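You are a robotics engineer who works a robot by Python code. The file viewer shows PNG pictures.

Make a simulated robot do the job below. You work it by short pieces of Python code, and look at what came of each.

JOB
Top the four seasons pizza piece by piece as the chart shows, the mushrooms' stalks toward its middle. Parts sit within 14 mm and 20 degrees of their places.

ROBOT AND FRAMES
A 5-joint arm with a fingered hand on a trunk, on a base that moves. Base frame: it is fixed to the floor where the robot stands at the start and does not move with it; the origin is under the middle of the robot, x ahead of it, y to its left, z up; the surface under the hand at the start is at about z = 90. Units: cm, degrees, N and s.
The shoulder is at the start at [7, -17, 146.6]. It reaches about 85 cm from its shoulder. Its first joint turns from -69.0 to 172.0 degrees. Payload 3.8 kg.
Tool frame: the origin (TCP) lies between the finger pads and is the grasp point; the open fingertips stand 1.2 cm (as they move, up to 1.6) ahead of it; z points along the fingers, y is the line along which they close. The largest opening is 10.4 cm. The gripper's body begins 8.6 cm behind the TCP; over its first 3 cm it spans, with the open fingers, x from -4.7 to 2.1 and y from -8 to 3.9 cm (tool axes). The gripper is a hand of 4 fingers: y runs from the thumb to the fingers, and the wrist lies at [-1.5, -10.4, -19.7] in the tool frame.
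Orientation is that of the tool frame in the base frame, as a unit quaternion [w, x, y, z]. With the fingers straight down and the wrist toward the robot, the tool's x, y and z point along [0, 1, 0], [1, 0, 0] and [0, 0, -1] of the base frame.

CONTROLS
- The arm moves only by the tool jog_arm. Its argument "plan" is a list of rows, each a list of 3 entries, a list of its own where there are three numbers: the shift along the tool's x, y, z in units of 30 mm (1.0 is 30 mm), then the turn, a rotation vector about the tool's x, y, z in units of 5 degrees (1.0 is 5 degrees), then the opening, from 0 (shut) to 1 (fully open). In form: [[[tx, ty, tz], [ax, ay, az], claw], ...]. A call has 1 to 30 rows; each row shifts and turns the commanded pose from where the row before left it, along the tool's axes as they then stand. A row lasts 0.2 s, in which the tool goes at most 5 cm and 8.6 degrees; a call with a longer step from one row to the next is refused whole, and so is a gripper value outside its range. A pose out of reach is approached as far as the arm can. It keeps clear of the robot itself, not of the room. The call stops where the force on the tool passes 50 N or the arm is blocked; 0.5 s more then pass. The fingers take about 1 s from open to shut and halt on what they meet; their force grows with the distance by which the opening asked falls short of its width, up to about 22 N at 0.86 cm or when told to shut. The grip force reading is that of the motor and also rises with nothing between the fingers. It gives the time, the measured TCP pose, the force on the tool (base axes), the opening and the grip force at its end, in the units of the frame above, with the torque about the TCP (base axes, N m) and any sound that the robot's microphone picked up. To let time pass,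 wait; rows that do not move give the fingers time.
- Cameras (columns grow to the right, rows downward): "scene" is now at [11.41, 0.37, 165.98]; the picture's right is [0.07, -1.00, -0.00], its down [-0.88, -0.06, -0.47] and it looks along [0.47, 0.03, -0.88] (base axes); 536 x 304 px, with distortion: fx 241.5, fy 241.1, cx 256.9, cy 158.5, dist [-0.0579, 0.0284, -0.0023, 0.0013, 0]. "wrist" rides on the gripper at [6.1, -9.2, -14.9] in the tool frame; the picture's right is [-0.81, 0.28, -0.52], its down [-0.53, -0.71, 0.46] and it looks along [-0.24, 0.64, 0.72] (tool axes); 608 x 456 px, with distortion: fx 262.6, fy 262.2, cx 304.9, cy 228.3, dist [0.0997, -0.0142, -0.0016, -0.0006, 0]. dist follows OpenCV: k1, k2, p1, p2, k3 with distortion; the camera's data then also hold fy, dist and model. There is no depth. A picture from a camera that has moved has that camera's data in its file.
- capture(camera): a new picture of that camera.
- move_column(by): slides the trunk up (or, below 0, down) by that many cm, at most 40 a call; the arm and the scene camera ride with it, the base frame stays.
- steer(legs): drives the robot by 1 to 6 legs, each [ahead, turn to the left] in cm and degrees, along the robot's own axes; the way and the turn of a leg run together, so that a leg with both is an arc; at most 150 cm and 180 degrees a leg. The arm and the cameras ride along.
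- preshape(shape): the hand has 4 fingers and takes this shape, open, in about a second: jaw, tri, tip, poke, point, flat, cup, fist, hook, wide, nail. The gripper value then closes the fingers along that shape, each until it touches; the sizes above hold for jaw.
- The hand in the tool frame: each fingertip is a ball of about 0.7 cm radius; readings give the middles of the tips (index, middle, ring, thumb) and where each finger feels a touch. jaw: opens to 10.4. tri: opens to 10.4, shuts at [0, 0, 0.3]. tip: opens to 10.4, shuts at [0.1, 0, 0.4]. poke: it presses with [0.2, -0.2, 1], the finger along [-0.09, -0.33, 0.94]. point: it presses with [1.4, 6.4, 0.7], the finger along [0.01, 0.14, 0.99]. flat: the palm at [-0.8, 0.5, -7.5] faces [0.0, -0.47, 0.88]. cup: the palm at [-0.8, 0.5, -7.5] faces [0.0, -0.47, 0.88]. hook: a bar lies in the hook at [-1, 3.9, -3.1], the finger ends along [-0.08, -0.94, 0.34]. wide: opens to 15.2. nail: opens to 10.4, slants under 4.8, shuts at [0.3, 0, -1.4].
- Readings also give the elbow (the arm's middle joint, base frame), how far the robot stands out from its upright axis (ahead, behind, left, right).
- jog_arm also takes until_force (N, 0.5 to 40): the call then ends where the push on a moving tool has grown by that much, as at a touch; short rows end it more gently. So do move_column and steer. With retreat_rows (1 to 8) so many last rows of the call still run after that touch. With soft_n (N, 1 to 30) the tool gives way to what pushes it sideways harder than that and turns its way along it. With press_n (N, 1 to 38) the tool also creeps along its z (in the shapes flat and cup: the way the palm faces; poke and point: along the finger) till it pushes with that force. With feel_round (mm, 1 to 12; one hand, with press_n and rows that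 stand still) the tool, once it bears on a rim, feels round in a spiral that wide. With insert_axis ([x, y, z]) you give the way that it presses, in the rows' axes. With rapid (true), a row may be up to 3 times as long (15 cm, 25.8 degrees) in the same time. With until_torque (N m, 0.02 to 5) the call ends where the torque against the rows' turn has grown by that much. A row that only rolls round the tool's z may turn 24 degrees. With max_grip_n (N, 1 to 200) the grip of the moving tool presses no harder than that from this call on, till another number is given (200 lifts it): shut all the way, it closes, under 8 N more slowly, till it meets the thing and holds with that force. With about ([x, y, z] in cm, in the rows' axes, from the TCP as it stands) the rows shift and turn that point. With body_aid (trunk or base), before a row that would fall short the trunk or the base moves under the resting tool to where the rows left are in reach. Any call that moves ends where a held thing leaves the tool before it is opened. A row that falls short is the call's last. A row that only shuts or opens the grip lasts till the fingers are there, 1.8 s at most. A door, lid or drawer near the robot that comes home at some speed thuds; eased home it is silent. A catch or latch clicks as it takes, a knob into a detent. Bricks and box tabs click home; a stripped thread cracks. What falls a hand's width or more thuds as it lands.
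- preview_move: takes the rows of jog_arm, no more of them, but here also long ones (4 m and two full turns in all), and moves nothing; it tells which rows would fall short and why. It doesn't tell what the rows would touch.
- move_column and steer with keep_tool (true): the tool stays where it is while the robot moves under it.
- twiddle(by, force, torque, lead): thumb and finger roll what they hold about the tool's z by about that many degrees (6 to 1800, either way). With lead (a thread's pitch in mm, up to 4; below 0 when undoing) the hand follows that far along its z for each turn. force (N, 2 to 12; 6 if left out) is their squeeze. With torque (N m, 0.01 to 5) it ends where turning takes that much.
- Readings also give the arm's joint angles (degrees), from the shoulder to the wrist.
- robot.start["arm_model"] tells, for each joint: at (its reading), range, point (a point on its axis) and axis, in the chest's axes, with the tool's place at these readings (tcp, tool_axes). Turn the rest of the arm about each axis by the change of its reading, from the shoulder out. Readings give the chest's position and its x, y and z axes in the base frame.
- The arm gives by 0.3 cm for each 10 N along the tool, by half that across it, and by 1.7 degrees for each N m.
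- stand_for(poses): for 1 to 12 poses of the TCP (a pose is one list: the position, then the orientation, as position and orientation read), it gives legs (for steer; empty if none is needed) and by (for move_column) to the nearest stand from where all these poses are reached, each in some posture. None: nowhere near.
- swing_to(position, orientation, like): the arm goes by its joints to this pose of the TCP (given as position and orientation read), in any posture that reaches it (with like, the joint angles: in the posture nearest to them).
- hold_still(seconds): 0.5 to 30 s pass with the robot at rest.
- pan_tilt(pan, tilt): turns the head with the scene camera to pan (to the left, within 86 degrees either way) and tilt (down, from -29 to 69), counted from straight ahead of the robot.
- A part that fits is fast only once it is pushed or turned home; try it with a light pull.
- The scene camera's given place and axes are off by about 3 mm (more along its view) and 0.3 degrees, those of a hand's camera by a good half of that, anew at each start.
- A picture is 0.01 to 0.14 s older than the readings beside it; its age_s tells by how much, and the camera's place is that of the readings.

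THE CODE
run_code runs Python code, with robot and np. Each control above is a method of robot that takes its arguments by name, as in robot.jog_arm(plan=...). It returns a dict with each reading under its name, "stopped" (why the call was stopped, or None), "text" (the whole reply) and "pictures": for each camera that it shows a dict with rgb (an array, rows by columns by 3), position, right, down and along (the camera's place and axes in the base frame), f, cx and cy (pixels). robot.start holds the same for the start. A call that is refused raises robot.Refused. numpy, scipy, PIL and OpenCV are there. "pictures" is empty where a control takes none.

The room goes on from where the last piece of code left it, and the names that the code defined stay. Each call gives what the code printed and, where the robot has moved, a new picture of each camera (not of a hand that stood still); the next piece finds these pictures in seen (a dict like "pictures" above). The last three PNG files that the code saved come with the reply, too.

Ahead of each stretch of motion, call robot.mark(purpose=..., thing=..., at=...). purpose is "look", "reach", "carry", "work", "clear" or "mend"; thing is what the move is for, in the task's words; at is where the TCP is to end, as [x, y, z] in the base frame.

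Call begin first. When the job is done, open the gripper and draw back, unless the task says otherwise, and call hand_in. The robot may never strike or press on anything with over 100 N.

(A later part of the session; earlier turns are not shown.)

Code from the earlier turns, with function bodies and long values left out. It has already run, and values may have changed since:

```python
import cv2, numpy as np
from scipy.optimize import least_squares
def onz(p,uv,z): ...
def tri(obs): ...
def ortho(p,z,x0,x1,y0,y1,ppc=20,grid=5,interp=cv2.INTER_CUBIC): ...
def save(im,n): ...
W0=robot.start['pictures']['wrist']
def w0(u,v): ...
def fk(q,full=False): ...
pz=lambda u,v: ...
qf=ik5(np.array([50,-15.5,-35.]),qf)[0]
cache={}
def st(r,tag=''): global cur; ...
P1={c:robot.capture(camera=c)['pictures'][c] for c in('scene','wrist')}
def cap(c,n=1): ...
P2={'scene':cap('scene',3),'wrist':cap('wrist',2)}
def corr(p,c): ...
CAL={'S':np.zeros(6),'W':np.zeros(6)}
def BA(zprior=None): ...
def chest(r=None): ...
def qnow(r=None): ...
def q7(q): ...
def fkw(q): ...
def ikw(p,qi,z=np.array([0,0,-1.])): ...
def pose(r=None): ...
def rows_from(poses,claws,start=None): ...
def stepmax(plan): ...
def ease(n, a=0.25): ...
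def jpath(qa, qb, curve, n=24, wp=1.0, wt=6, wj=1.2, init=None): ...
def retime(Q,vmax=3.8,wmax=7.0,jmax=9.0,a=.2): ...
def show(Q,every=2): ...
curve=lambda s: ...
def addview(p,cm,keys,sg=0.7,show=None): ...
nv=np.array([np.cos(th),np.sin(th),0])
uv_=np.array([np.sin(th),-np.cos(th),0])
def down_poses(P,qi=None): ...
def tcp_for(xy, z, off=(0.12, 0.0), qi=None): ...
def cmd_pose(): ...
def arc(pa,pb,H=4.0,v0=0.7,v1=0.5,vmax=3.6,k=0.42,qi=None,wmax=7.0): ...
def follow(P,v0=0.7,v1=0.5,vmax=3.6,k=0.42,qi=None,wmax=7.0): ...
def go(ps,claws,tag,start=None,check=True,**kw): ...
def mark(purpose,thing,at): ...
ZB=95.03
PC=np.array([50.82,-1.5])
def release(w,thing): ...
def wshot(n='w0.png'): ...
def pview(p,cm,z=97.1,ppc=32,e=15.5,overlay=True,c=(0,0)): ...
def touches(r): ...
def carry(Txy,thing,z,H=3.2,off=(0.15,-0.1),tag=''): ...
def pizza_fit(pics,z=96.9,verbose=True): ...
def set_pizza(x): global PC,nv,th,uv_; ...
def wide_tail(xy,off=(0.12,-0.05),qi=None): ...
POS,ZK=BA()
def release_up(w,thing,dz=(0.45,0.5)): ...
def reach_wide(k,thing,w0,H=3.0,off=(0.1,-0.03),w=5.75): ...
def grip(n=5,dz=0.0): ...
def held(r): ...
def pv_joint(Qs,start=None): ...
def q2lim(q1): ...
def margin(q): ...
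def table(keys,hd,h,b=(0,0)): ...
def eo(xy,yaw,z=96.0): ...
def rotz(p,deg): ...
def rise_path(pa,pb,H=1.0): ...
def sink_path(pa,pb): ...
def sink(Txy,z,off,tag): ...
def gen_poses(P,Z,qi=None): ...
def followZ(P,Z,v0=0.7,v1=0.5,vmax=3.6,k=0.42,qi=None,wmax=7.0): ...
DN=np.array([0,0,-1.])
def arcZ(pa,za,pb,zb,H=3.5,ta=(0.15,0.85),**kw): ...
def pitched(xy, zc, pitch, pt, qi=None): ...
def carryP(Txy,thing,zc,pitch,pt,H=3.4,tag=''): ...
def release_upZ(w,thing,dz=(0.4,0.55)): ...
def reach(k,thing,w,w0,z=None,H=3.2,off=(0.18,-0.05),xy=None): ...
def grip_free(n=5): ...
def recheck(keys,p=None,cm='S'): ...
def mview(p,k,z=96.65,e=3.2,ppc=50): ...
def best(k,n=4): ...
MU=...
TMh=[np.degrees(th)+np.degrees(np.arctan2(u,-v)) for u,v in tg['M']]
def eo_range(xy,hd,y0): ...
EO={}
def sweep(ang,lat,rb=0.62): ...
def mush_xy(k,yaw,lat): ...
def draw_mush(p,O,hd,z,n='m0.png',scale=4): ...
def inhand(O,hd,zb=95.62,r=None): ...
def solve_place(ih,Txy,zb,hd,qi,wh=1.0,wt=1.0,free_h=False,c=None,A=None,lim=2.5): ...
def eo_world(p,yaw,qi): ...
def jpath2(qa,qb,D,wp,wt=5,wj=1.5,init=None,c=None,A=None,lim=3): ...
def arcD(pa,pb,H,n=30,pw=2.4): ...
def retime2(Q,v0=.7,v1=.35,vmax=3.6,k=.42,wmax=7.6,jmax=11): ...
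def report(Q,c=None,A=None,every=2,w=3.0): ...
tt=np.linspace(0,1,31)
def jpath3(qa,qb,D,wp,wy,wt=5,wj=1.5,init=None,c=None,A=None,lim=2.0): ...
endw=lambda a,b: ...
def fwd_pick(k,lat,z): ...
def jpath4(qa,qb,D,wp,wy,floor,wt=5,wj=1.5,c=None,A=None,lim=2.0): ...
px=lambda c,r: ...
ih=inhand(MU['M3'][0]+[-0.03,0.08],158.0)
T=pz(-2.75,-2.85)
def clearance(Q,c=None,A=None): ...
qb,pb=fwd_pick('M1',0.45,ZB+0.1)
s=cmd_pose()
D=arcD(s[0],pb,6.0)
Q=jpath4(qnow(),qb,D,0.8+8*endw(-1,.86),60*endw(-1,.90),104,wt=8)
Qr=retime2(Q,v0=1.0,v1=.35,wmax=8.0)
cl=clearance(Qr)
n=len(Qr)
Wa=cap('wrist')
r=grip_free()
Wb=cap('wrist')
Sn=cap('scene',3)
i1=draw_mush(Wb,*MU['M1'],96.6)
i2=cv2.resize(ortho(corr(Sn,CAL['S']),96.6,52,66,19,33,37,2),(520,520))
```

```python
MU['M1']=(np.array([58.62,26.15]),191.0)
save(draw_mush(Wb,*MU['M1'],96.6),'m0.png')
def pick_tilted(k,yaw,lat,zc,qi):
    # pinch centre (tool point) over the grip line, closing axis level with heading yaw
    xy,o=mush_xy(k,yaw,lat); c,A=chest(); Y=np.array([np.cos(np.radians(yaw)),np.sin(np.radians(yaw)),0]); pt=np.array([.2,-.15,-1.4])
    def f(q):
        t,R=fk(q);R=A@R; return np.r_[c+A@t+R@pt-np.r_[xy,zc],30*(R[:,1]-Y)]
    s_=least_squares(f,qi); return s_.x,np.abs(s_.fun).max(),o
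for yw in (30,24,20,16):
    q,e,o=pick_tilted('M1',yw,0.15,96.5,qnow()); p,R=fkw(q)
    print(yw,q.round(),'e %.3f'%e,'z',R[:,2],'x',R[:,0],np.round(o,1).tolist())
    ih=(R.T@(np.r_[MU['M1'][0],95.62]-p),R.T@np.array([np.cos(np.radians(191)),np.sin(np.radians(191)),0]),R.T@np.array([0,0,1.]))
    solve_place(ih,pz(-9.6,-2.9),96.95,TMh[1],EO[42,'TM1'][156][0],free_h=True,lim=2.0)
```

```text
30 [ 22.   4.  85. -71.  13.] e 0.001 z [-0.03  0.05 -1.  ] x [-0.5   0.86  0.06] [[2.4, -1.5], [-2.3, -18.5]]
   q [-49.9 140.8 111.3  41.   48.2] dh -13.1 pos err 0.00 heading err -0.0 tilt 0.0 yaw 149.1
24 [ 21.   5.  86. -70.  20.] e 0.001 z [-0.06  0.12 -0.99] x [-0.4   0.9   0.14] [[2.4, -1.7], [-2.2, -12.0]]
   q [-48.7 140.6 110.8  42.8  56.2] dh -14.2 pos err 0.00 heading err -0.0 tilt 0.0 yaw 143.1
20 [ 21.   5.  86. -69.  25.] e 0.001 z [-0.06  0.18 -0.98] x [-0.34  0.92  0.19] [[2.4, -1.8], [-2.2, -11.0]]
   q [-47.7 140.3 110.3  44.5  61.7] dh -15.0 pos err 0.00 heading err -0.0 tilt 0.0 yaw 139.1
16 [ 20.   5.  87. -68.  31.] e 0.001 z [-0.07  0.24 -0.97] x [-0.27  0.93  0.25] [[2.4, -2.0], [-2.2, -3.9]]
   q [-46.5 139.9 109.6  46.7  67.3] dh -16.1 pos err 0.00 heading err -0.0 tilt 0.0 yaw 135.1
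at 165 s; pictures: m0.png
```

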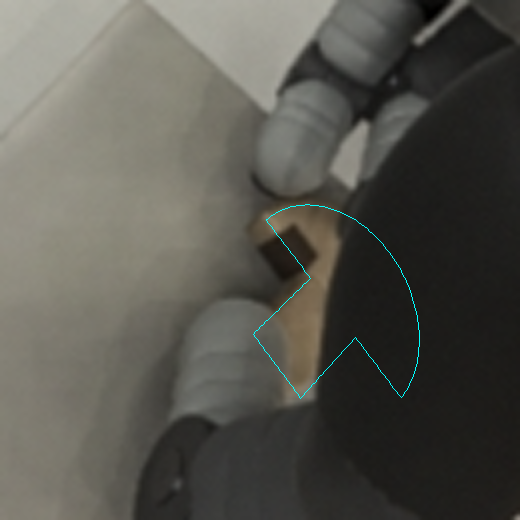

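```python
qb,e,o=pick_tilted('M1',20,0.05,96.5,qnow()); pb=fkw(qb)[0]; mark('mend','mushroom',pb)
s=cmd_pose(); q1=ikw(s[0]+[0,0,.1],qnow())[0]
qm=(q1+qb)/2; pm,Rm=fkw(qm); 
ps=[s]+[fkw(q1+(qb-q1)*a) for a in(.25,.62,.9,1)]
print(np.array([p for p,R in ps]))
r=go(ps,4.5/10.4,'shift M1',s)
Wa=cap('wrist'); save(draw_mush(Wa,*MU['M1'],96.6),'m0.png'); print(inhand(*MU['M1'],zb=96.4),cur['fingertips'])
```

```text
[[58.19 27.28 95.1 ]
 [58.31 27.04 95.14]
 [58.53 26.7  95.09]
 [58.73 26.43 95.08]
 [58.81 26.34 95.09]]
shift M1 (5 rows) | t 166.6 stop: None p [58.82, 26.39, 95.11] yaw 19.9 tilt 10.6 F [0.2, 0.1, 0.0] w 4.49 g 0.0 h 139.2
(array([ 0.08, -0.27, -1.3 ]), array([ 0.15, -0.99,  0.03]), array([ 0.18, -0.  , -0.98])) [[0.12, 3.05, -1.42], [-0.89, -0.34, -4.74], [-2.53, -0.72, -5.45], [0.2, -3.01, -1.51]]
at 167 s; pictures: scene, wrist, m0.png
```

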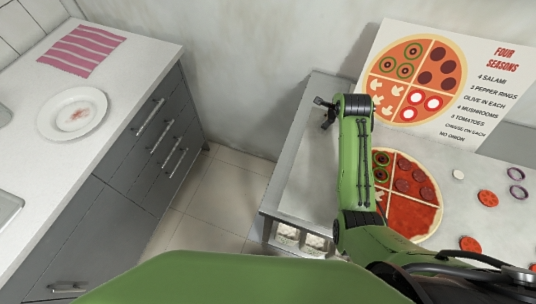

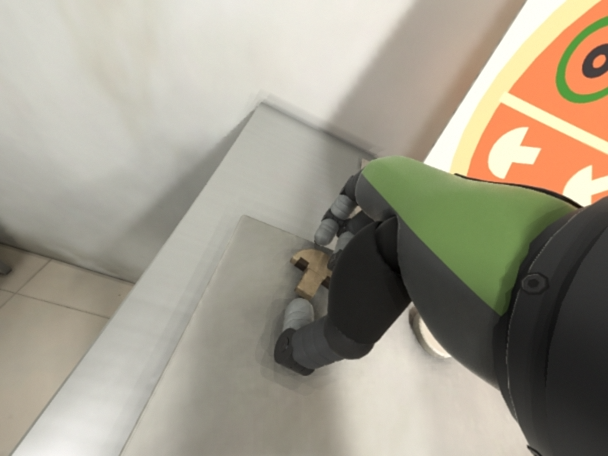

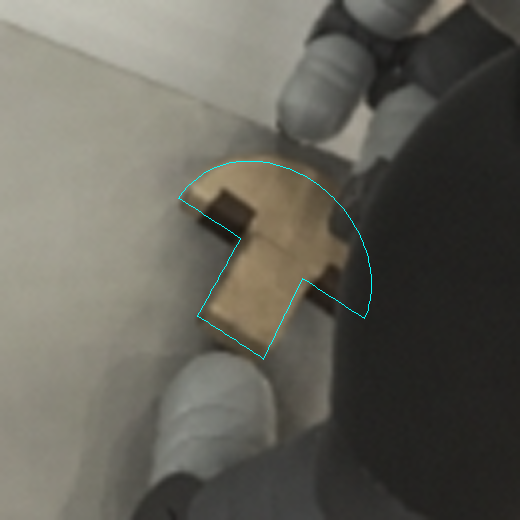

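```python
r=grip_free()
MU['M1']=(np.array([58.75,26.15]),191.0)
Wb=cap('wrist'); save(draw_mush(Wb,*MU['M1'],96.6),'m0.png')
```

```text
shut | t 167.8 stop: None p [58.83, 26.38, 95.12] yaw 19.9 tilt 10.6 F [0.3, 0.6, 0.8] w 3.05 g 4.9 h 139.2
    touch [[0.0, 1.68, -1.21], None, None, [-0.11, -1.93, -1.02]] tips [0.21, 2.08, -1.45] [0.16, -2.51, -1.51]
at 168 s; pictures: scene, wrist, m0.png
```

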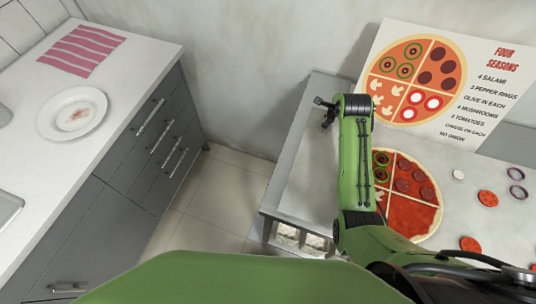

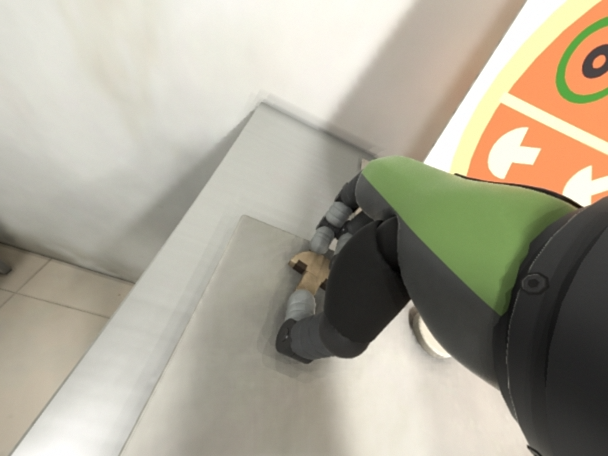

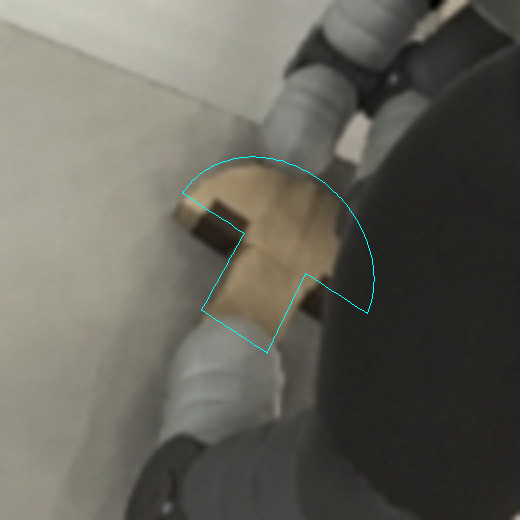

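```python
MU['M1']=(np.array([58.6,26.15]),191.0); ih=inhand(*MU['M1'])
T=pz(-9.55,-2.9)
qb,dh,pb,Rb=solve_place(ih,T,96.92,TMh[1],np.array([-47.7,140.3,110.3,44.5,61.7]),free_h=True,lim=2.0)
s=cmd_pose(); pe=fkw(qb)[0]; print(pe,dh)
D=rise_path(s[0],pe,0.0)[::2]; D[:,:2]+=np.sin(np.pi*tt)[:,None]**2*np.array([3,-3])
Q=jpath4(qnow(),qb,D,0.6+8*endw(.10,2),20*endw(.06,2),106,wt=6); Qr=retime2(Q,v0=.7,v1=1.2,wmax=8.0); print(len(Qr)); report(Qr,every=3); cl=clearance(Qr)
print(pv_joint(Qr,s))
```

```text
q [-47.6 140.2 110.4  44.1  61.6] dh -15.0 pos err 0.00 heading err -0.0 tilt 0.0 yaw 139.0
[ 43.62   6.06 111.44] -15.021869663184232
26
0 [ 21   5  88 -70  25] [58.8 26.4 95.9] tilt 11 yaw 20 low 96.5 elb [ 30   0 109]
3 [ 19   6  96 -72  26] [58.8 26.  99.8] tilt 13 yaw 20 low 100.1 elb [ 29  -1 108]
6 [ 13  10 112 -72  30] [ 58.2  22.5 105.5] tilt 21 yaw 17 low 105.3 elb [ 28  -6 107]
9 [ -6  28 130 -60  41] [ 56.2  14.  109.2] tilt 31 yaw 22 low 108.1 elb [ 28 -20 109]
12 [-23  56 135 -41  51] [ 52.5  10.1 110.2] tilt 33 yaw 49 low 108.8 elb [ 32 -32 120]
15 [-33  78 134 -23  57] [ 49.1   9.8 109.5] tilt 28 yaw 73 low 108.6 elb [ 38 -34 132]
18 [-38  98 129  -4  60] [ 46.3   9.4 108.9] tilt 20 yaw 95 low 108.5 elb [ 43 -29 141]
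21 [-42 117 122  16  61] [ 44.5   8.2 109.1] tilt 9 yaw 115 low 109.2 elb [ 46 -22 149]
24 [-46 135 113  37  62] [ 43.7   6.5 110.6] tilt 7 yaw 133 low 111.2 elb [ 47 -13 154]
25 [-48 140 110  44  62] [ 43.6   6.1 111.4] tilt 11 yaw 139 low 112.1 elb [ 47 -10 155]
clear over toppings 0.9 (row 0), chart 1.9 (row 0)
every row is in reach
at 168 s; pictures: scene, wrist
```

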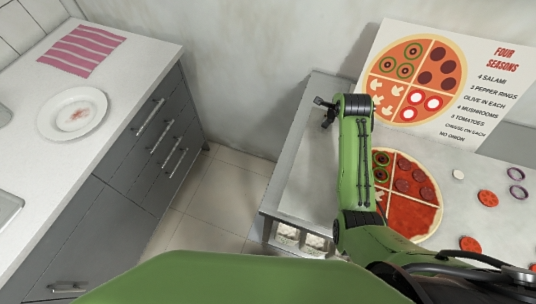

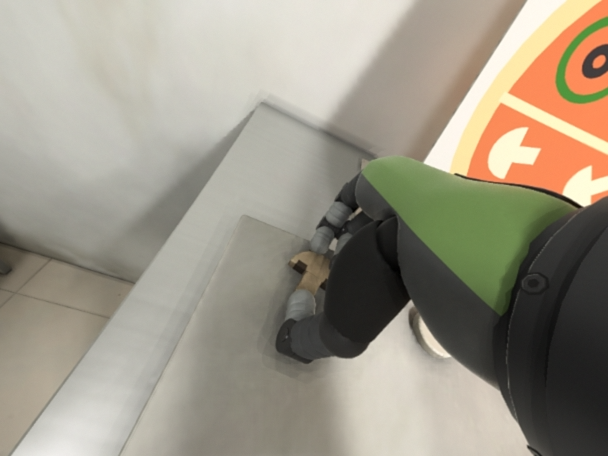

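```python
mark('carry','mushroom',pb)
r=go([fkw(q) for q in Qr],0,'carry M1',s); assert held(r)
p,R=pose(); O=p+R@ih[0]; d=R@ih[1]; print('O',O,'target',T,'heading',np.degrees(np.arctan2(d[1],d[0])))
Wa=cap('wrist'); i1=draw_mush(Wa,O[:2],np.degrees(np.arctan2(d[1],d[0])),O[2]+1.0)
assert np.linalg.norm(O[:2]-T)<0.4
r=st(robot.move_column(by=round(float(96.98-O[2]),2)),'lower'); print(r.get('touch'))
p,R=pose(); O=p+R@ih[0]; print('O',O)
Wb=cap('wrist'); pizza_fit([(Wb,'W')]); i2=draw_mush(Wb,T,TMh[1],O[2]+.95); save(np.hstack([i1,i2]),'m0.png')
```

```text
carry M1 (26 rows) | t 173.6 stop: None p [43.99, 6.06, 111.4] yaw 139.3 tilt 10.8 F [-0.6, 0.2, 0.2] w 2.92 g 4.8 h 139.07
    touch: [[-0.08, 1.59, -1.1], -, -, [-0.22, -1.8, -0.94]]
O [ 44.31   5.97 111.9 ] target [43.93  5.97] heading -49.622712593470865
lower | t 175.8 stop: None p [43.85, 6.14, 96.58] yaw 139.0 tilt 10.6 F [0.2, 0.0, -0.7] w 2.86 g 5.3 h 124.3
[[-0.09, 1.63, -0.99], None, None, [-0.13, -1.9, -0.94]]
O [44.16  6.05 97.08]
pizza du 0.33 dv -0.35 dth -0.25 deg  n=16/3 rms 0.00
at 176 s; pictures: scene, wrist, m0.png
```

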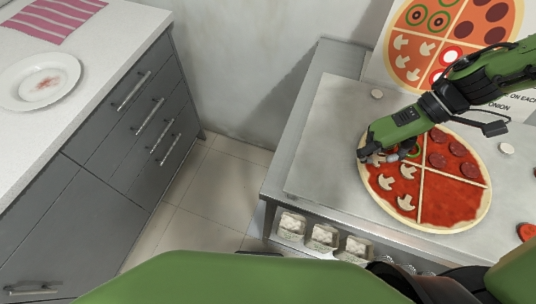

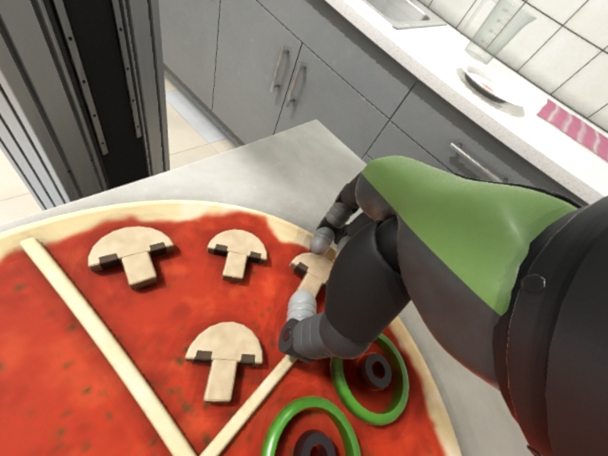

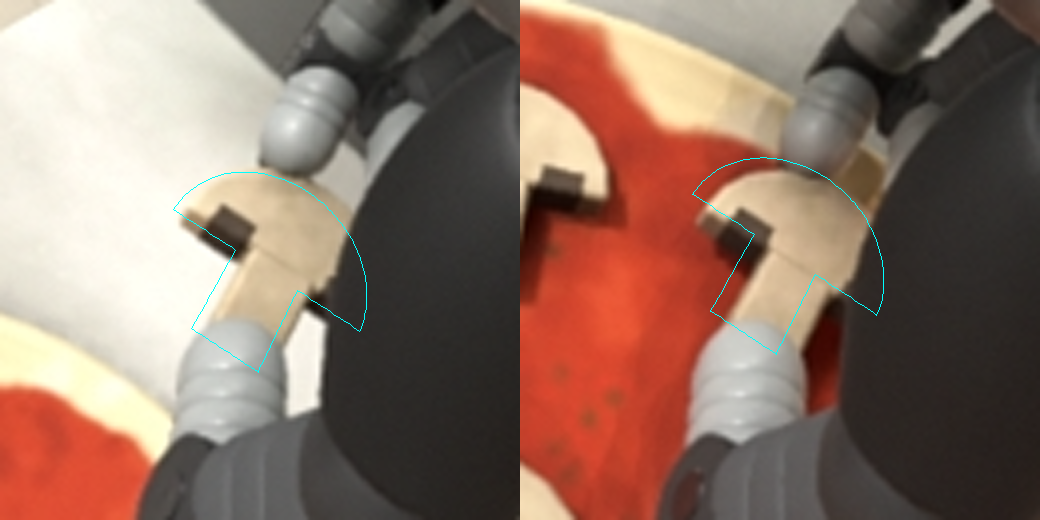

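```python
pc=corr(Wb,CAL['W']); px=lambda c,r:(245+c/4-.5,210+r/4-.5)
topz=O[2]+0.85
J=onz(pc,[px(770-520,248),px(832-520,287)],topz); Oa=J.mean(0); 
toP=lambda X:np.array([(X[:2]-PC)@uv_[:2],(X[:2]-PC)@nv[:2]])
x=pizza_fit([(Wb,'W')]); print('O in pizza frame (wrist-seen)',toP(Oa)-x[:2])
save(np.hstack([pview(Wb,'W',97.45,ppc=45,e=7.5,c=(-6,-5),overlay=True),pview(cap('scene',3),'S',97.45,ppc=45,e=7.5,c=(-6,-5))]),'p0.png')
```

```text
pizza du 0.33 dv -0.35 dth -0.25 deg  n=16/3 rms 0.00
O in pizza frame (wrist-seen) [-10.    -2.22]
at 176 s; pictures: p0.png
```

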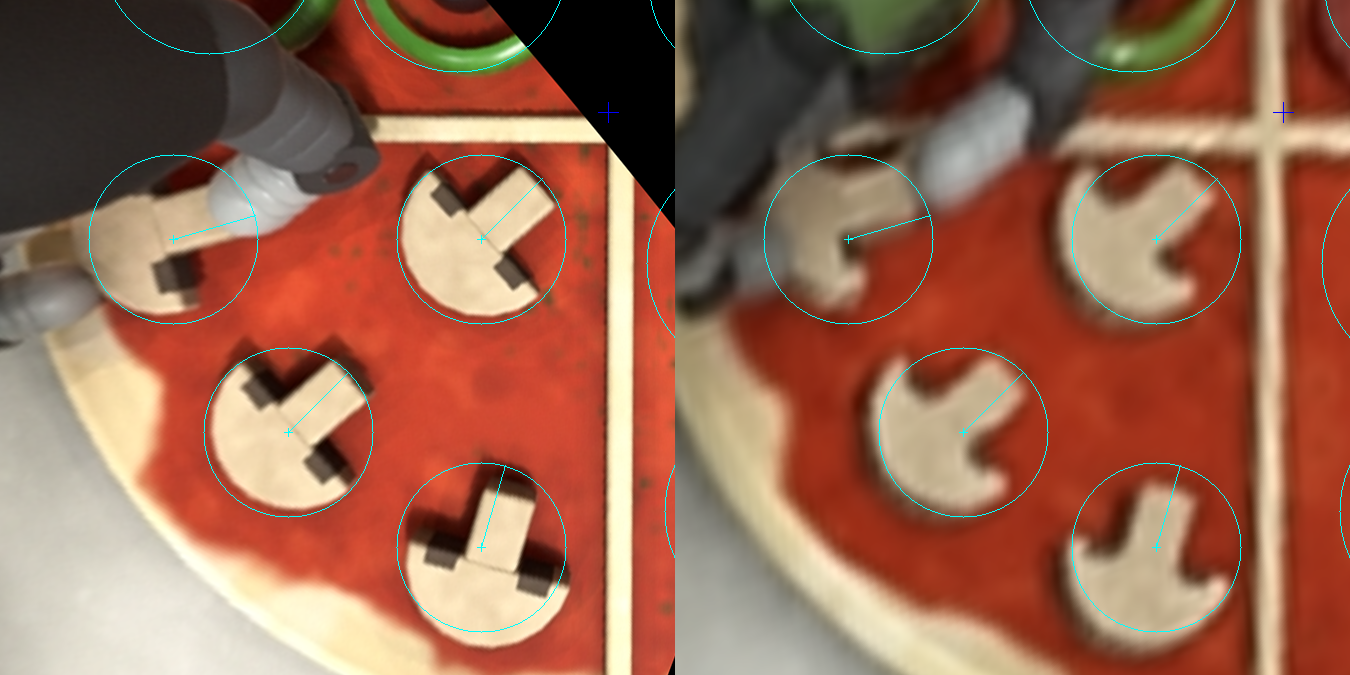

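```python
s=cmd_pose(); pm,Rm=pose()
Oc=s[0]+s[1]@ih[0]; On=pm+Rm@ih[0]
Tn=On[:2]+0.3*uv_[:2]-0.52*nv[:2]
qb,_,pb,Rb=solve_place(ih,Tn,96.92,TMh[1],qnow(),wh=0.5,lim=2.0)
qa=solve_place(ih,Oc[:2],Oc[2],TMh[1],qnow(),wh=0.5,lim=2.0)[0]
r=go([fkw(qa+(qb-qa)*.55),fkw(qb)],0,'ease',s); assert held(r)
p,R=pose(); print('moved',toP(p+R@ih[0])-toP(On),(p+R@ih[0])[2])
Wb=cap('wrist'); x=pizza_fit([(Wb,'W')]); save(pview(Wb,'W',97.6,ppc=45,e=7.5,c=(-6,-5)),'p0.png')
```

```text
q [-48.5 139.5 108.8  46.8  60.7] dh 0.0 pos err 0.00 heading err 0.7 tilt 1.7 yaw 139.7
   q [-47.8 140.  109.2  45.3  61.4] dh 0.0 pos err 0.00 heading err 0.1 tilt 0.2 yaw 139.1
ease (2 rows) | t 176.5 stop: None p [43.57, 5.65, 96.36] yaw 139.6 tilt 11.5 F [-0.8, -0.9, 0.4] w 2.85 g 5.1 h 124.3
    touch: [[-0.05, 1.63, -1.05], -, -, [-0.11, -1.84, -0.79]]
moved [ 0.34 -0.44] 96.85178266726419
pizza du 0.33 dv -0.34 dth -0.27 deg  n=16/2 rms 0.00
at 176 s; pictures: scene, wrist, p0.png
```

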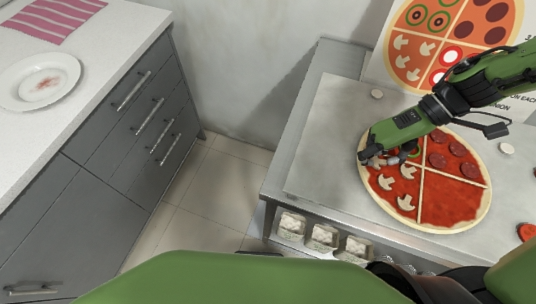

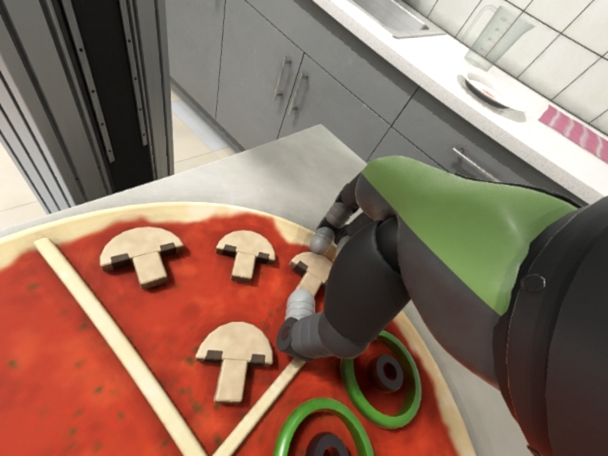

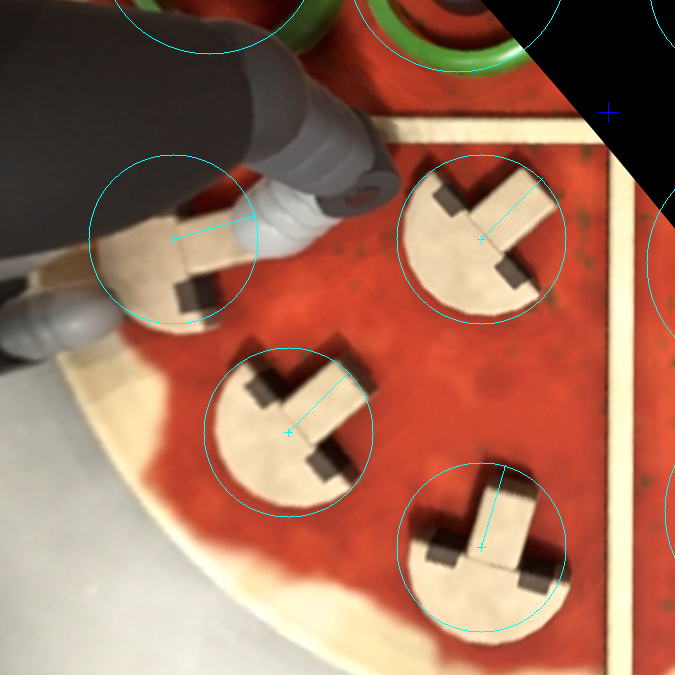

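```python
r=release(3.7,'mushroom')
mark('clear','mushroom',pose()[0]+[0,0,18.7])
r=st(robot.move_column(by=18.7),'column')
Wb=cap('wrist'); x=pizza_fit([(Wb,'W')]); W14=Wb
print('jar cap',tri([(corr(P1['wrist'],CAL['W']),(323.5,402)),(corr(P2['wrist'],CAL['W']),(374,406)),(corr(W0,CAL['W']),w0(521,465))]))
for hd,h in ((18,143),(18.7,143),(19.4,143)): table(['tomA','tomB','tomC','chA','chB','chC','Ttom2','Ttom0'],hd,h)
save(pview(Wb,'W',97.4,ppc=30),'p0.png')
```

```text
release | t 177.8 stop: None p [43.55, 5.64, 96.35] yaw 139.6 tilt 11.7 F [-0.1, -0.1, 0.3] w 3.64 g 0.0 h 124.3
column | t 180.4 stop: None p [43.59, 5.66, 114.93] yaw 139.6 tilt 11.5 F [0.0, -0.2, -0.3] w 3.64 g 0.2 h 142.93
pizza du 0.25 dv -0.32 dth -0.23 deg  n=18/12 rms 0.01
jar cap (array([ 64.83, -47.27, 101.  ]), [np.float64(1.1994677809654428), np.float64(1.4587808790193069), np.float64(0.33956255526097007)])
18 143  tomA:35/11(-25) tomB:13/4(-79) tomC:26/8(-32) chA:1/11(37) chB:28/11(-10) chC:30/8(-60) Ttom2:15/11(7) Ttom0:18/12(8)
18.7 143  tomA:35/11(-26) tomB:10/3(-83) tomC:25/8(-33) chA:2/11(36) chB:28/11(-11) chC:29/8(-62) Ttom2:15/11(6) Ttom0:18/12(8)
19.4 143  tomA:36/11(-27) tomB:7/2(-88) tomC:24/7(-34) chA:2/11(36) chB:29/11(-12) chC:28/8(-64) Ttom2:14/11(6) Ttom0:19/12(8)
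at 180 s; pictures: scene, wrist, p0.png
```

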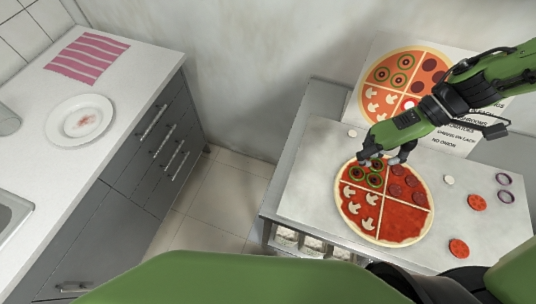

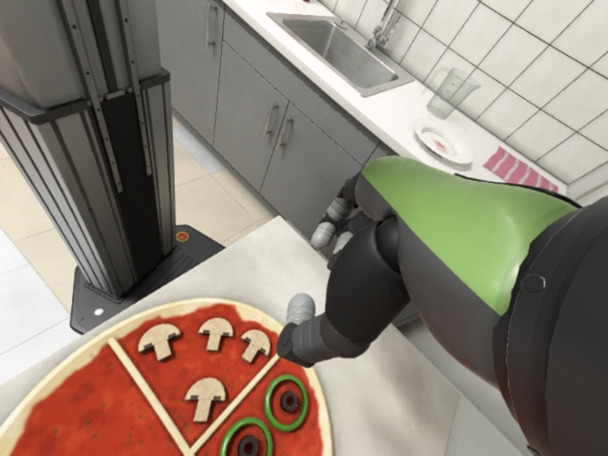

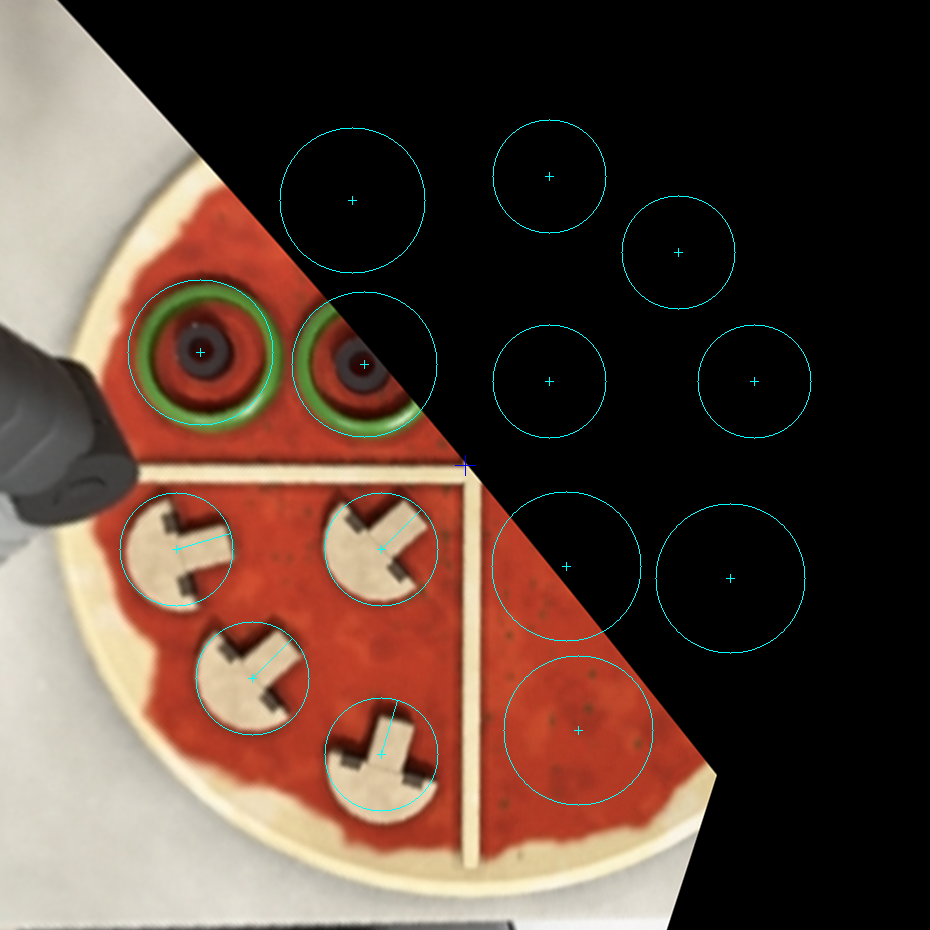

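```python
mark('reach','tomato slice',np.r_[POS['tomA'],95.1])
r=st(robot.steer(legs=[[0,-23.6]]),'turn'); print(r['robot x, y, heading'],r['chest axes'][0])
Sn=cap('scene',3);pizza_fit([(Sn,'S')]); _=recheck(['tomA','tomB','tomC','chA','chB','chC'],Sn)
def wide_tail(xy,qi,off=(0.1,-0.03)):
    ps,Q=down_poses([tcp_for(xy,ZB+z,off,qi) for z in(.68,.44,.24,.1)],qi); return ps,np.array([5.38,5.38,5.02,5.02])/10.4
xy=POS['tomA']; qi=ikw(np.r_[xy,ZB+1],qf)[0]; pb=tcp_for(xy,ZB+1.0,(0.1,-0.03),qi); qb=ikw(pb,qi)[0]
s=cmd_pose(); D=rise_path(pb,s[0],0.0)[::-1][::2]
Q=jpath4(qnow(),qb,D,0.6+8*endw(-1,.88),40*endw(-1,.92),104,wt=6); Qr=retime2(Q,v0=1.2,v1=.6,wmax=8.3); print(len(Qr)); report(Qr,every=3); cl=clearance(Qr)
```

```text
turn | t 182.1 stop: None p [42.22, -11.64, 115.04] yaw 116.9 tilt 11.6 F [-1.0, 0.5, -1.1] w 3.64 g 0.1 h 142.96
[-0.11, -0.2, 18.9] [0.9456, 0.3253, -0.0005]
pizza du 0.02 dv -0.04 dth 0.02 deg  n=29/26 rms 0.02
tomA [ 0.47 -1.11] r2.15; tomB [-0.01 -0.01] r2.45; tomC [-0.03  0.02] r2.42; chA [0.02 0.05] r1.38; chB [0.29 0.52] r1.18; chC [ 0.09 -0.01] r1.42; 
25
0 [-47 135 112  39  63] [ 42.8 -11.1 114.5] tilt 8 yaw 109 low 115.1 elb [ 38 -30 157]
3 [-43 120 118  20  69] [ 45.6 -10.6 113.2] tilt 6 yaw 88 low 113.5 elb [ 35 -37 154]
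6 [-39 105 120   2  71] [ 50.2 -12.1 112.6] tilt 14 yaw 66 low 112.5 elb [ 30 -42 148]
9 [-33  89 121 -15  71] [ 54.8 -15.3 112.7] tilt 23 yaw 45 low 112.1 elb [ 25 -45 141]
12 [-23  70 120 -31  68] [ 58.9 -19.1 112.5] tilt 29 yaw 20 low 111.3 elb [ 21 -44 131]
15 [ -9  50 113 -48  61] [ 63.2 -21.9 110.2] tilt 29 yaw -7 low 109.1 elb [ 20 -38 121]
18 [  9  33  96 -63  51] [ 67.4 -22.3 104. ] tilt 17 yaw -23 low 103.8 elb [ 25 -29 115]
21 [ 18  28  81 -67  45] [ 68.3 -22.3  98.7] tilt 5 yaw -27 low 99.0 elb [ 29 -25 115]
23 [ 21  26  74 -67  43] [ 68.3 -22.3  96.6] tilt 1 yaw -27 low 97.1 elb [ 30 -24 116]
24 [ 21  26  73 -67  43] [ 68.2 -22.3  96. ] tilt 0 yaw -28 low 96.6 elb [ 30 -23 116]
clear over toppings 1.2 (row 24), chart 13.9 (row 24)
at 182 s; pictures: scene, wrist
```

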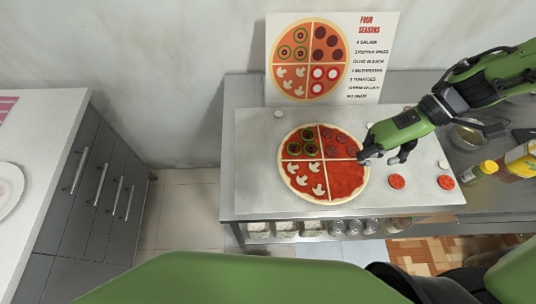

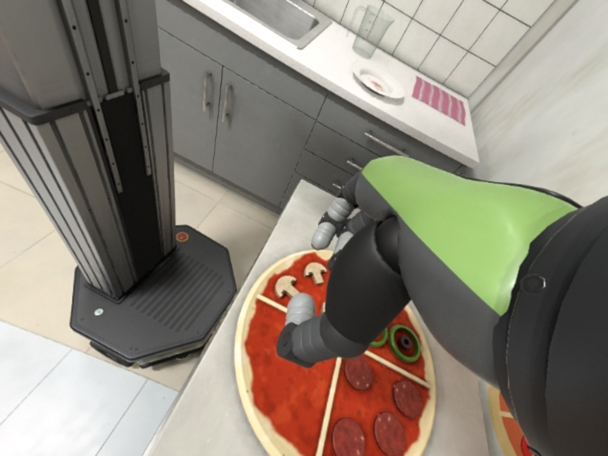

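```python
pt,ct=wide_tail(xy,qb); n=len(Qr)
r=go([fkw(q) for q in Qr]+pt,np.r_[np.interp(np.arange(n),[4,10],[3.7,5.8])/10.4,ct],'reach tomA',s); print(pt[-1][0],r['fingertips'])
Wa=wshot('w1.png')
```

```text
reach tomA (29 rows) | t 188.4 stop: None p [68.2, -22.14, 95.23] yaw -26.9 tilt 0.1 F [0.7, 0.1, 3.2] w 5.23 g 5.0 h 142.93
    touch: [[0.28, 2.72, -0.5], -, -, [0.01, -2.41, -1.04]]
[ 68.24 -22.28  95.13] [[0.13, 2.93, -1.16], [-0.9, -0.43, -5.4], [-2.55, -0.71, -6.0], [-0.02, -3.18, -1.17]]
at 188 s; pictures: scene, wrist, w1.png
```

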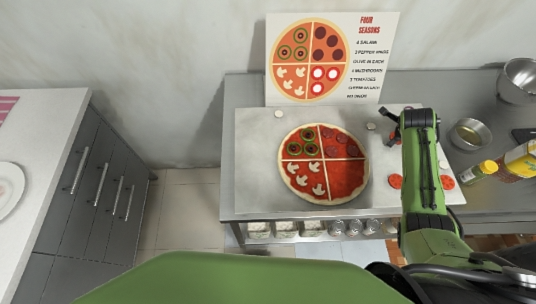

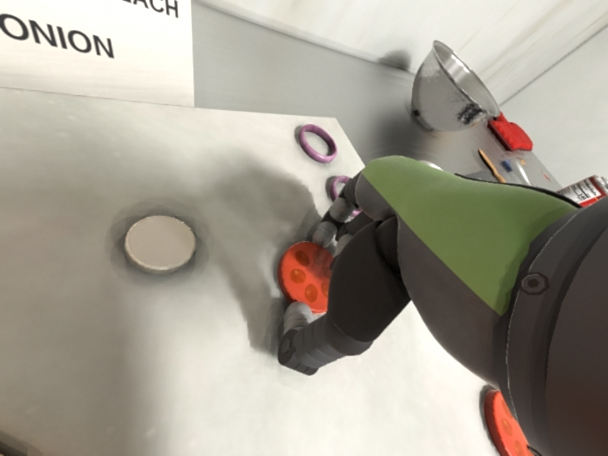

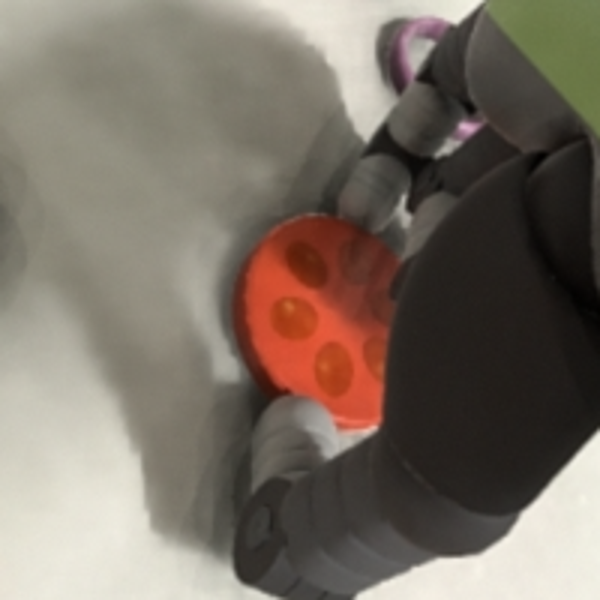

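```python
r=grip(dz=0.0); assert held(r)
zg=r['position'][2]; tip=np.array(r['fingertips']); cy=(tip[0,1]+tip[3,1])/2; print(zg,cy)
pt_=(0.1,cy+0.03,-(95.6-zg))
r=carryP(pz(3.35,-3.35),'tomato slice',96.62+0.33,-5,pt_,tag='tomA'); assert held(r)
Wp=wshot('w1.png'); x=pizza_fit([(Wp,'W')]); save(pview(Wp,'W',97.6,ppc=36,e=8,c=(4,-4)),'p0.png')
```

```text
shut | t 189.0 stop: None p [68.2, -22.18, 95.19] yaw -26.9 tilt 0.1 F [1.3, 0.3, 1.6] w 5.27 g 4.5 h 142.92
    touch [[0.28, 2.57, -0.49], None, None, [-0.15, -2.39, -0.85]] tips [0.13, 2.93, -1.16] [-0.02, -3.18, -1.17]
95.19 -0.125
carry tomA (17 rows) | t 192.9 stop: None p [48.7, -6.17, 96.64] yaw 9.0 tilt 5.0 F [0.9, -0.5, -0.3] w 5.03 g 5.1 h 142.92
    touch: [[0.14, 2.43, -1.17], -, -, [0.02, -2.34, -1.18]]
    aim [48.9  -6.08 96.55]
pizza du 0.00 dv -0.01 dth -0.29 deg  n=33/16 rms 0.03
at 193 s; pictures: scene, wrist, w1.png, p0.png
```

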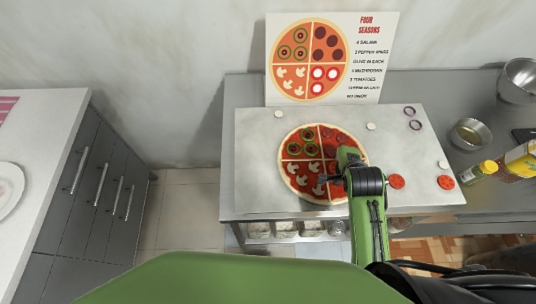

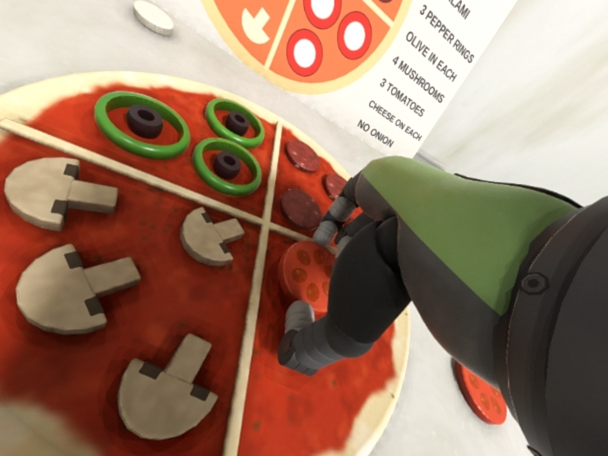

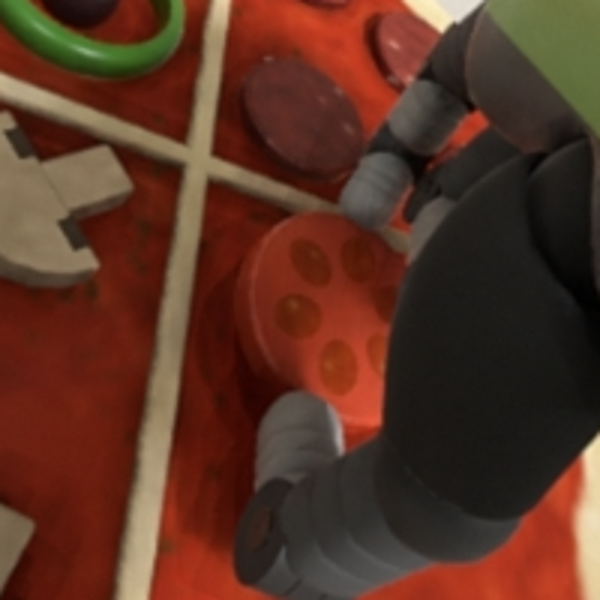

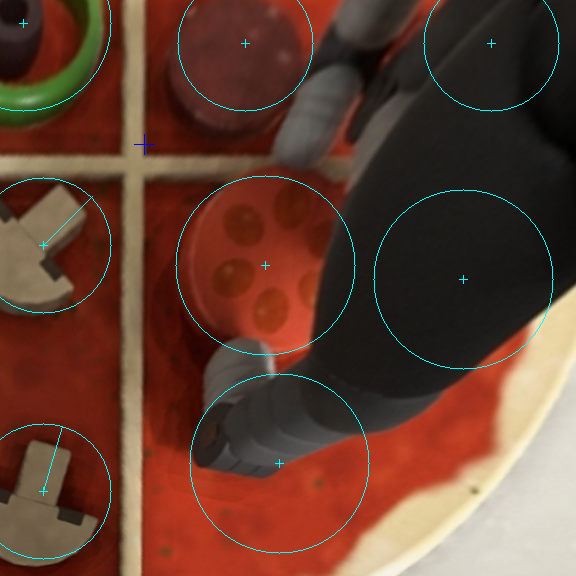

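```python
r=release_upZ(5.7,'tomato slice',dz=(0.45,0.55))
Wp=cap('wrist'); x=pizza_fit([(Wp,'W')]); save(pview(Wp,'W',97.45,ppc=36,e=8,c=(4,-4)),'p0.png')
JAR=np.array([64.9,-47.3])
def plan_wide(k,H=3.0,off=(0.1,-0.03)):
    s=cmd_pose(); xy=POS[k]; qi=ikw(np.r_[xy,ZB+1],cache.get(k,qf))[0]; pb=tcp_for(xy,ZB+1.0,off,qi)
    ps,Q=arcZ(s[0],s[1][:,2],pb,DN,H,ta=(.15,.7),v0=1.0,v1=0.6); pt,ct=wide_tail(xy,Q[-1],off)
    return s,ps,Q,pt,ct
s,ps,Q,pt,ct=plan_wide('tomB',2.4); report(Q,every=3,w=3.6)
print('jar gap',min(np.linalg.norm((p+R@np.array(k))[:2]-JAR)-2.3 for p,R in ps+pt for k in([0,7,-5],[2.4,5,-8],[0,4.4,-1])))
print(robot.preview_move(plan=rows_from(ps+pt,[.5]*len(ps+pt),s))['text'])
```

```text
release (2 rows) | t 193.8 stop: None p [48.88, -6.01, 97.52] yaw 8.9 tilt 5.1 F [-0.5, -0.2, 0.6] w 5.56 g 0.1 h 142.91
pizza du 0.06 dv -0.10 dth -0.29 deg  n=33/14 rms 0.02
0 [ -9  11 121 -71  17] [48.9 -6.3 98.3] tilt 5 yaw 8 low 98.6 elb [ 12 -21 110]
3 [ -9  19 121 -74  30] [ 50.1 -10.6  99.2] tilt 4 yaw -1 low 99.5 elb [ 14 -25 111]
6 [ -8  28 118 -80  50] [ 51.9 -17.5  99.3] tilt 3 yaw -19 low 99.7 elb [ 16 -29 113]
9 [ -4  34 111 -88  67] [ 53.6 -23.8  99.1] tilt 1 yaw -39 low 99.7 elb [ 19 -31 115]
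12 [  1  36 101 -96  80] [ 55.1 -29.1  98.9] tilt 0 yaw -60 low 99.5 elb [ 22 -32 116]
15 [   9   37   89 -101   92] [ 56.3 -33.8  98.5] tilt 0 yaw -80 low 99.1 elb [ 25 -31 117]
18 [  15   38   74 -101   99] [ 57.4 -37.8  97.3] tilt 0 yaw -94 low 97.9 elb [ 28 -30 118]
19 [ 15  38  73 -98  98] [ 57.5 -38.2  96.6] tilt 0 yaw -93 low 97.2 elb [ 28 -30 118]
20 [ 14  38  73 -96  97] [ 57.5 -38.2  96. ] tilt 0 yaw -91 low 96.6 elb [ 28 -30 118]
jar gap 4.011524655497344
every row is in reach
fingertips at the last pose, as now bent (base frame): [[57.7, -41.6, 95.9], [56.6, -38.0, 100.7], [55.0, -37.8, 101.4], [57.3, -34.9, 96.1]]
at 194 s; pictures: scene, wrist, p0.png
```

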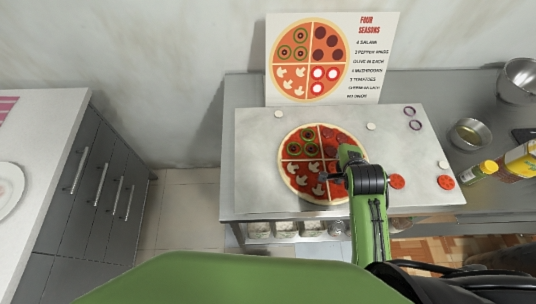

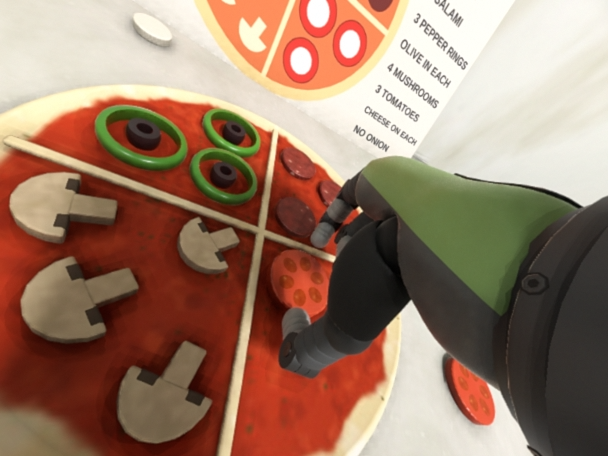

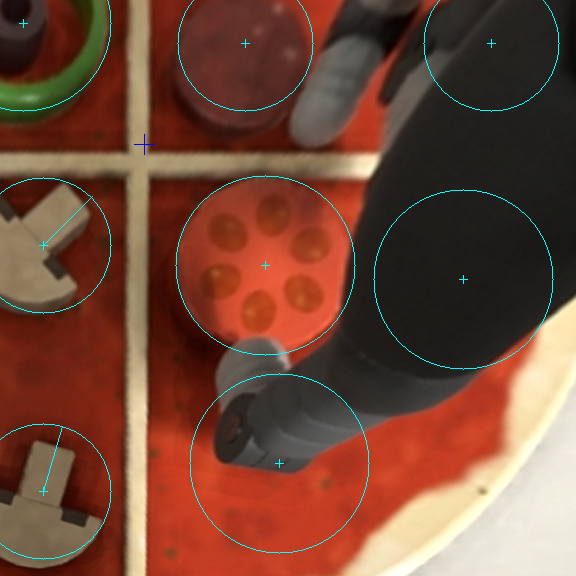

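```python
mark('reach','tomato slice',pt[-1][0])
r=go(ps+pt,np.r_[np.full(len(ps),5.7/10.4),ct],'reach tomB',s); print(pt[-1][0],r['fingertips'])
Wa=wshot('w1.png')
r=grip_free(); Wb=wshot()
```

```text
reach tomB (25 rows) | t 199.3 stop: None p [57.56, -38.29, 95.49] yaw -87.0 tilt 0.1 F [0.0, 0.0, 2.7] w 5.26 g 5.1 h 142.92
    touch: [[0.18, 2.69, -0.64], -, -, [-0.08, -2.48, -0.87]]
[ 57.52 -38.24  95.13] [[-0.01, 3.13, -1.11], [-0.87, -0.42, -5.33], [-2.48, -0.6, -6.1], [-0.04, -3.06, -1.11]]
shut | t 199.7 stop: None p [57.56, -38.29, 95.48] yaw -87.0 tilt 0.1 F [-1.0, -0.1, 3.1] w 5.25 g 5.1 h 142.92
    touch [[0.18, 2.69, -0.53], None, None, [-0.14, -2.44, -0.83]] tips [-0.01, 3.13, -1.11] [-0.04, -3.06, -1.11]
at 200 s; pictures: scene, wrist, w1.png, w0.png
```

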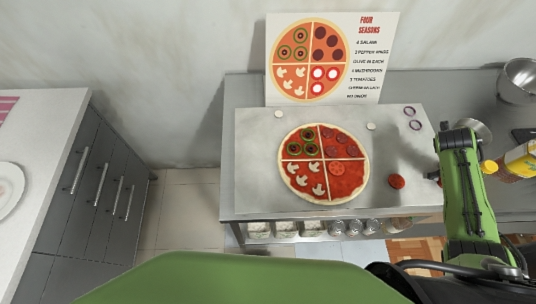

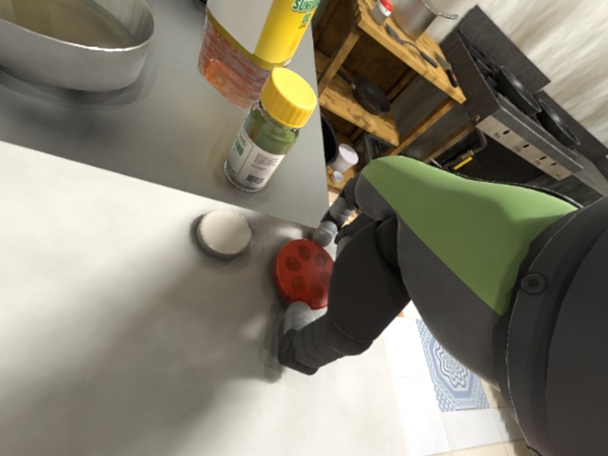

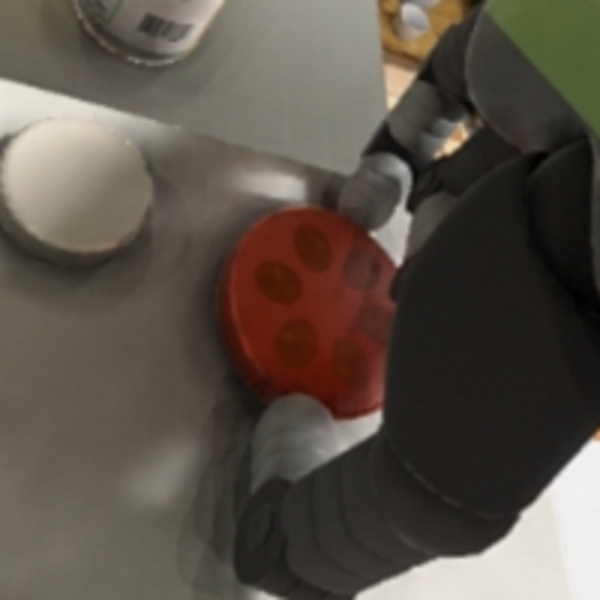

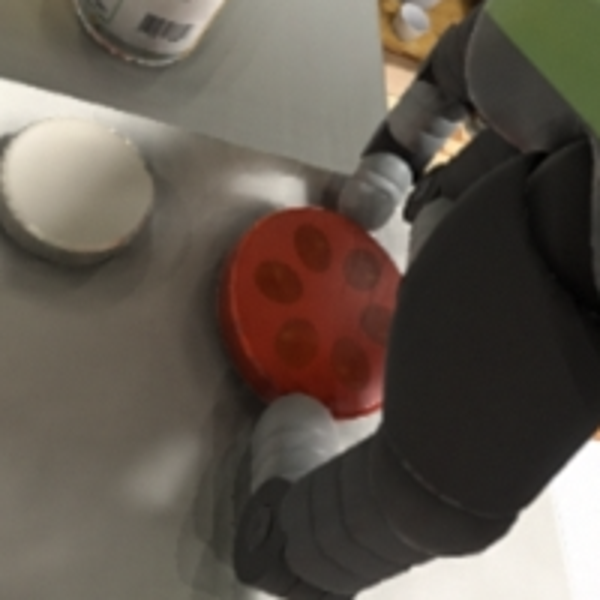

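```python
assert held(r); p,R=pose()
ct_=R.T@(onz(corr(Wb,CAL['W']),(200+329/3-.33,170+304/3-.33),96.6)[0]-p); print(ct_)
pt_=(float(ct_[0]),float(ct_[1]),-(95.7-p[2]))
r=carryP(pz(8.85,-3.75),'tomato slice',96.62+0.36,-4,pt_,tag='tomB'); assert held(r)
Wp=wshot('w1.png'); x=pizza_fit([(Wp,'W')]); save(pview(Wp,'W',97.8,ppc=36,e=8,c=(5,-4)),'p0.png')
```

```text
[ 0.19 -0.06 -1.12]
carry tomB (20 rows) | t 204.2 stop: None p [50.54, -11.22, 96.65] yaw -0.7 tilt 3.9 F [-0.5, 0.0, -0.9] w 5.22 g 4.6 h 142.91
    touch: [[-0.01, 2.35, -1.1], -, -, [0.07, -2.33, -1.1]]
    aim [ 50.7  -11.37  96.77]
pizza du 0.11 dv -0.08 dth -0.21 deg  n=32/19 rms 0.03
at 204 s; pictures: scene, wrist, w1.png, p0.png
```

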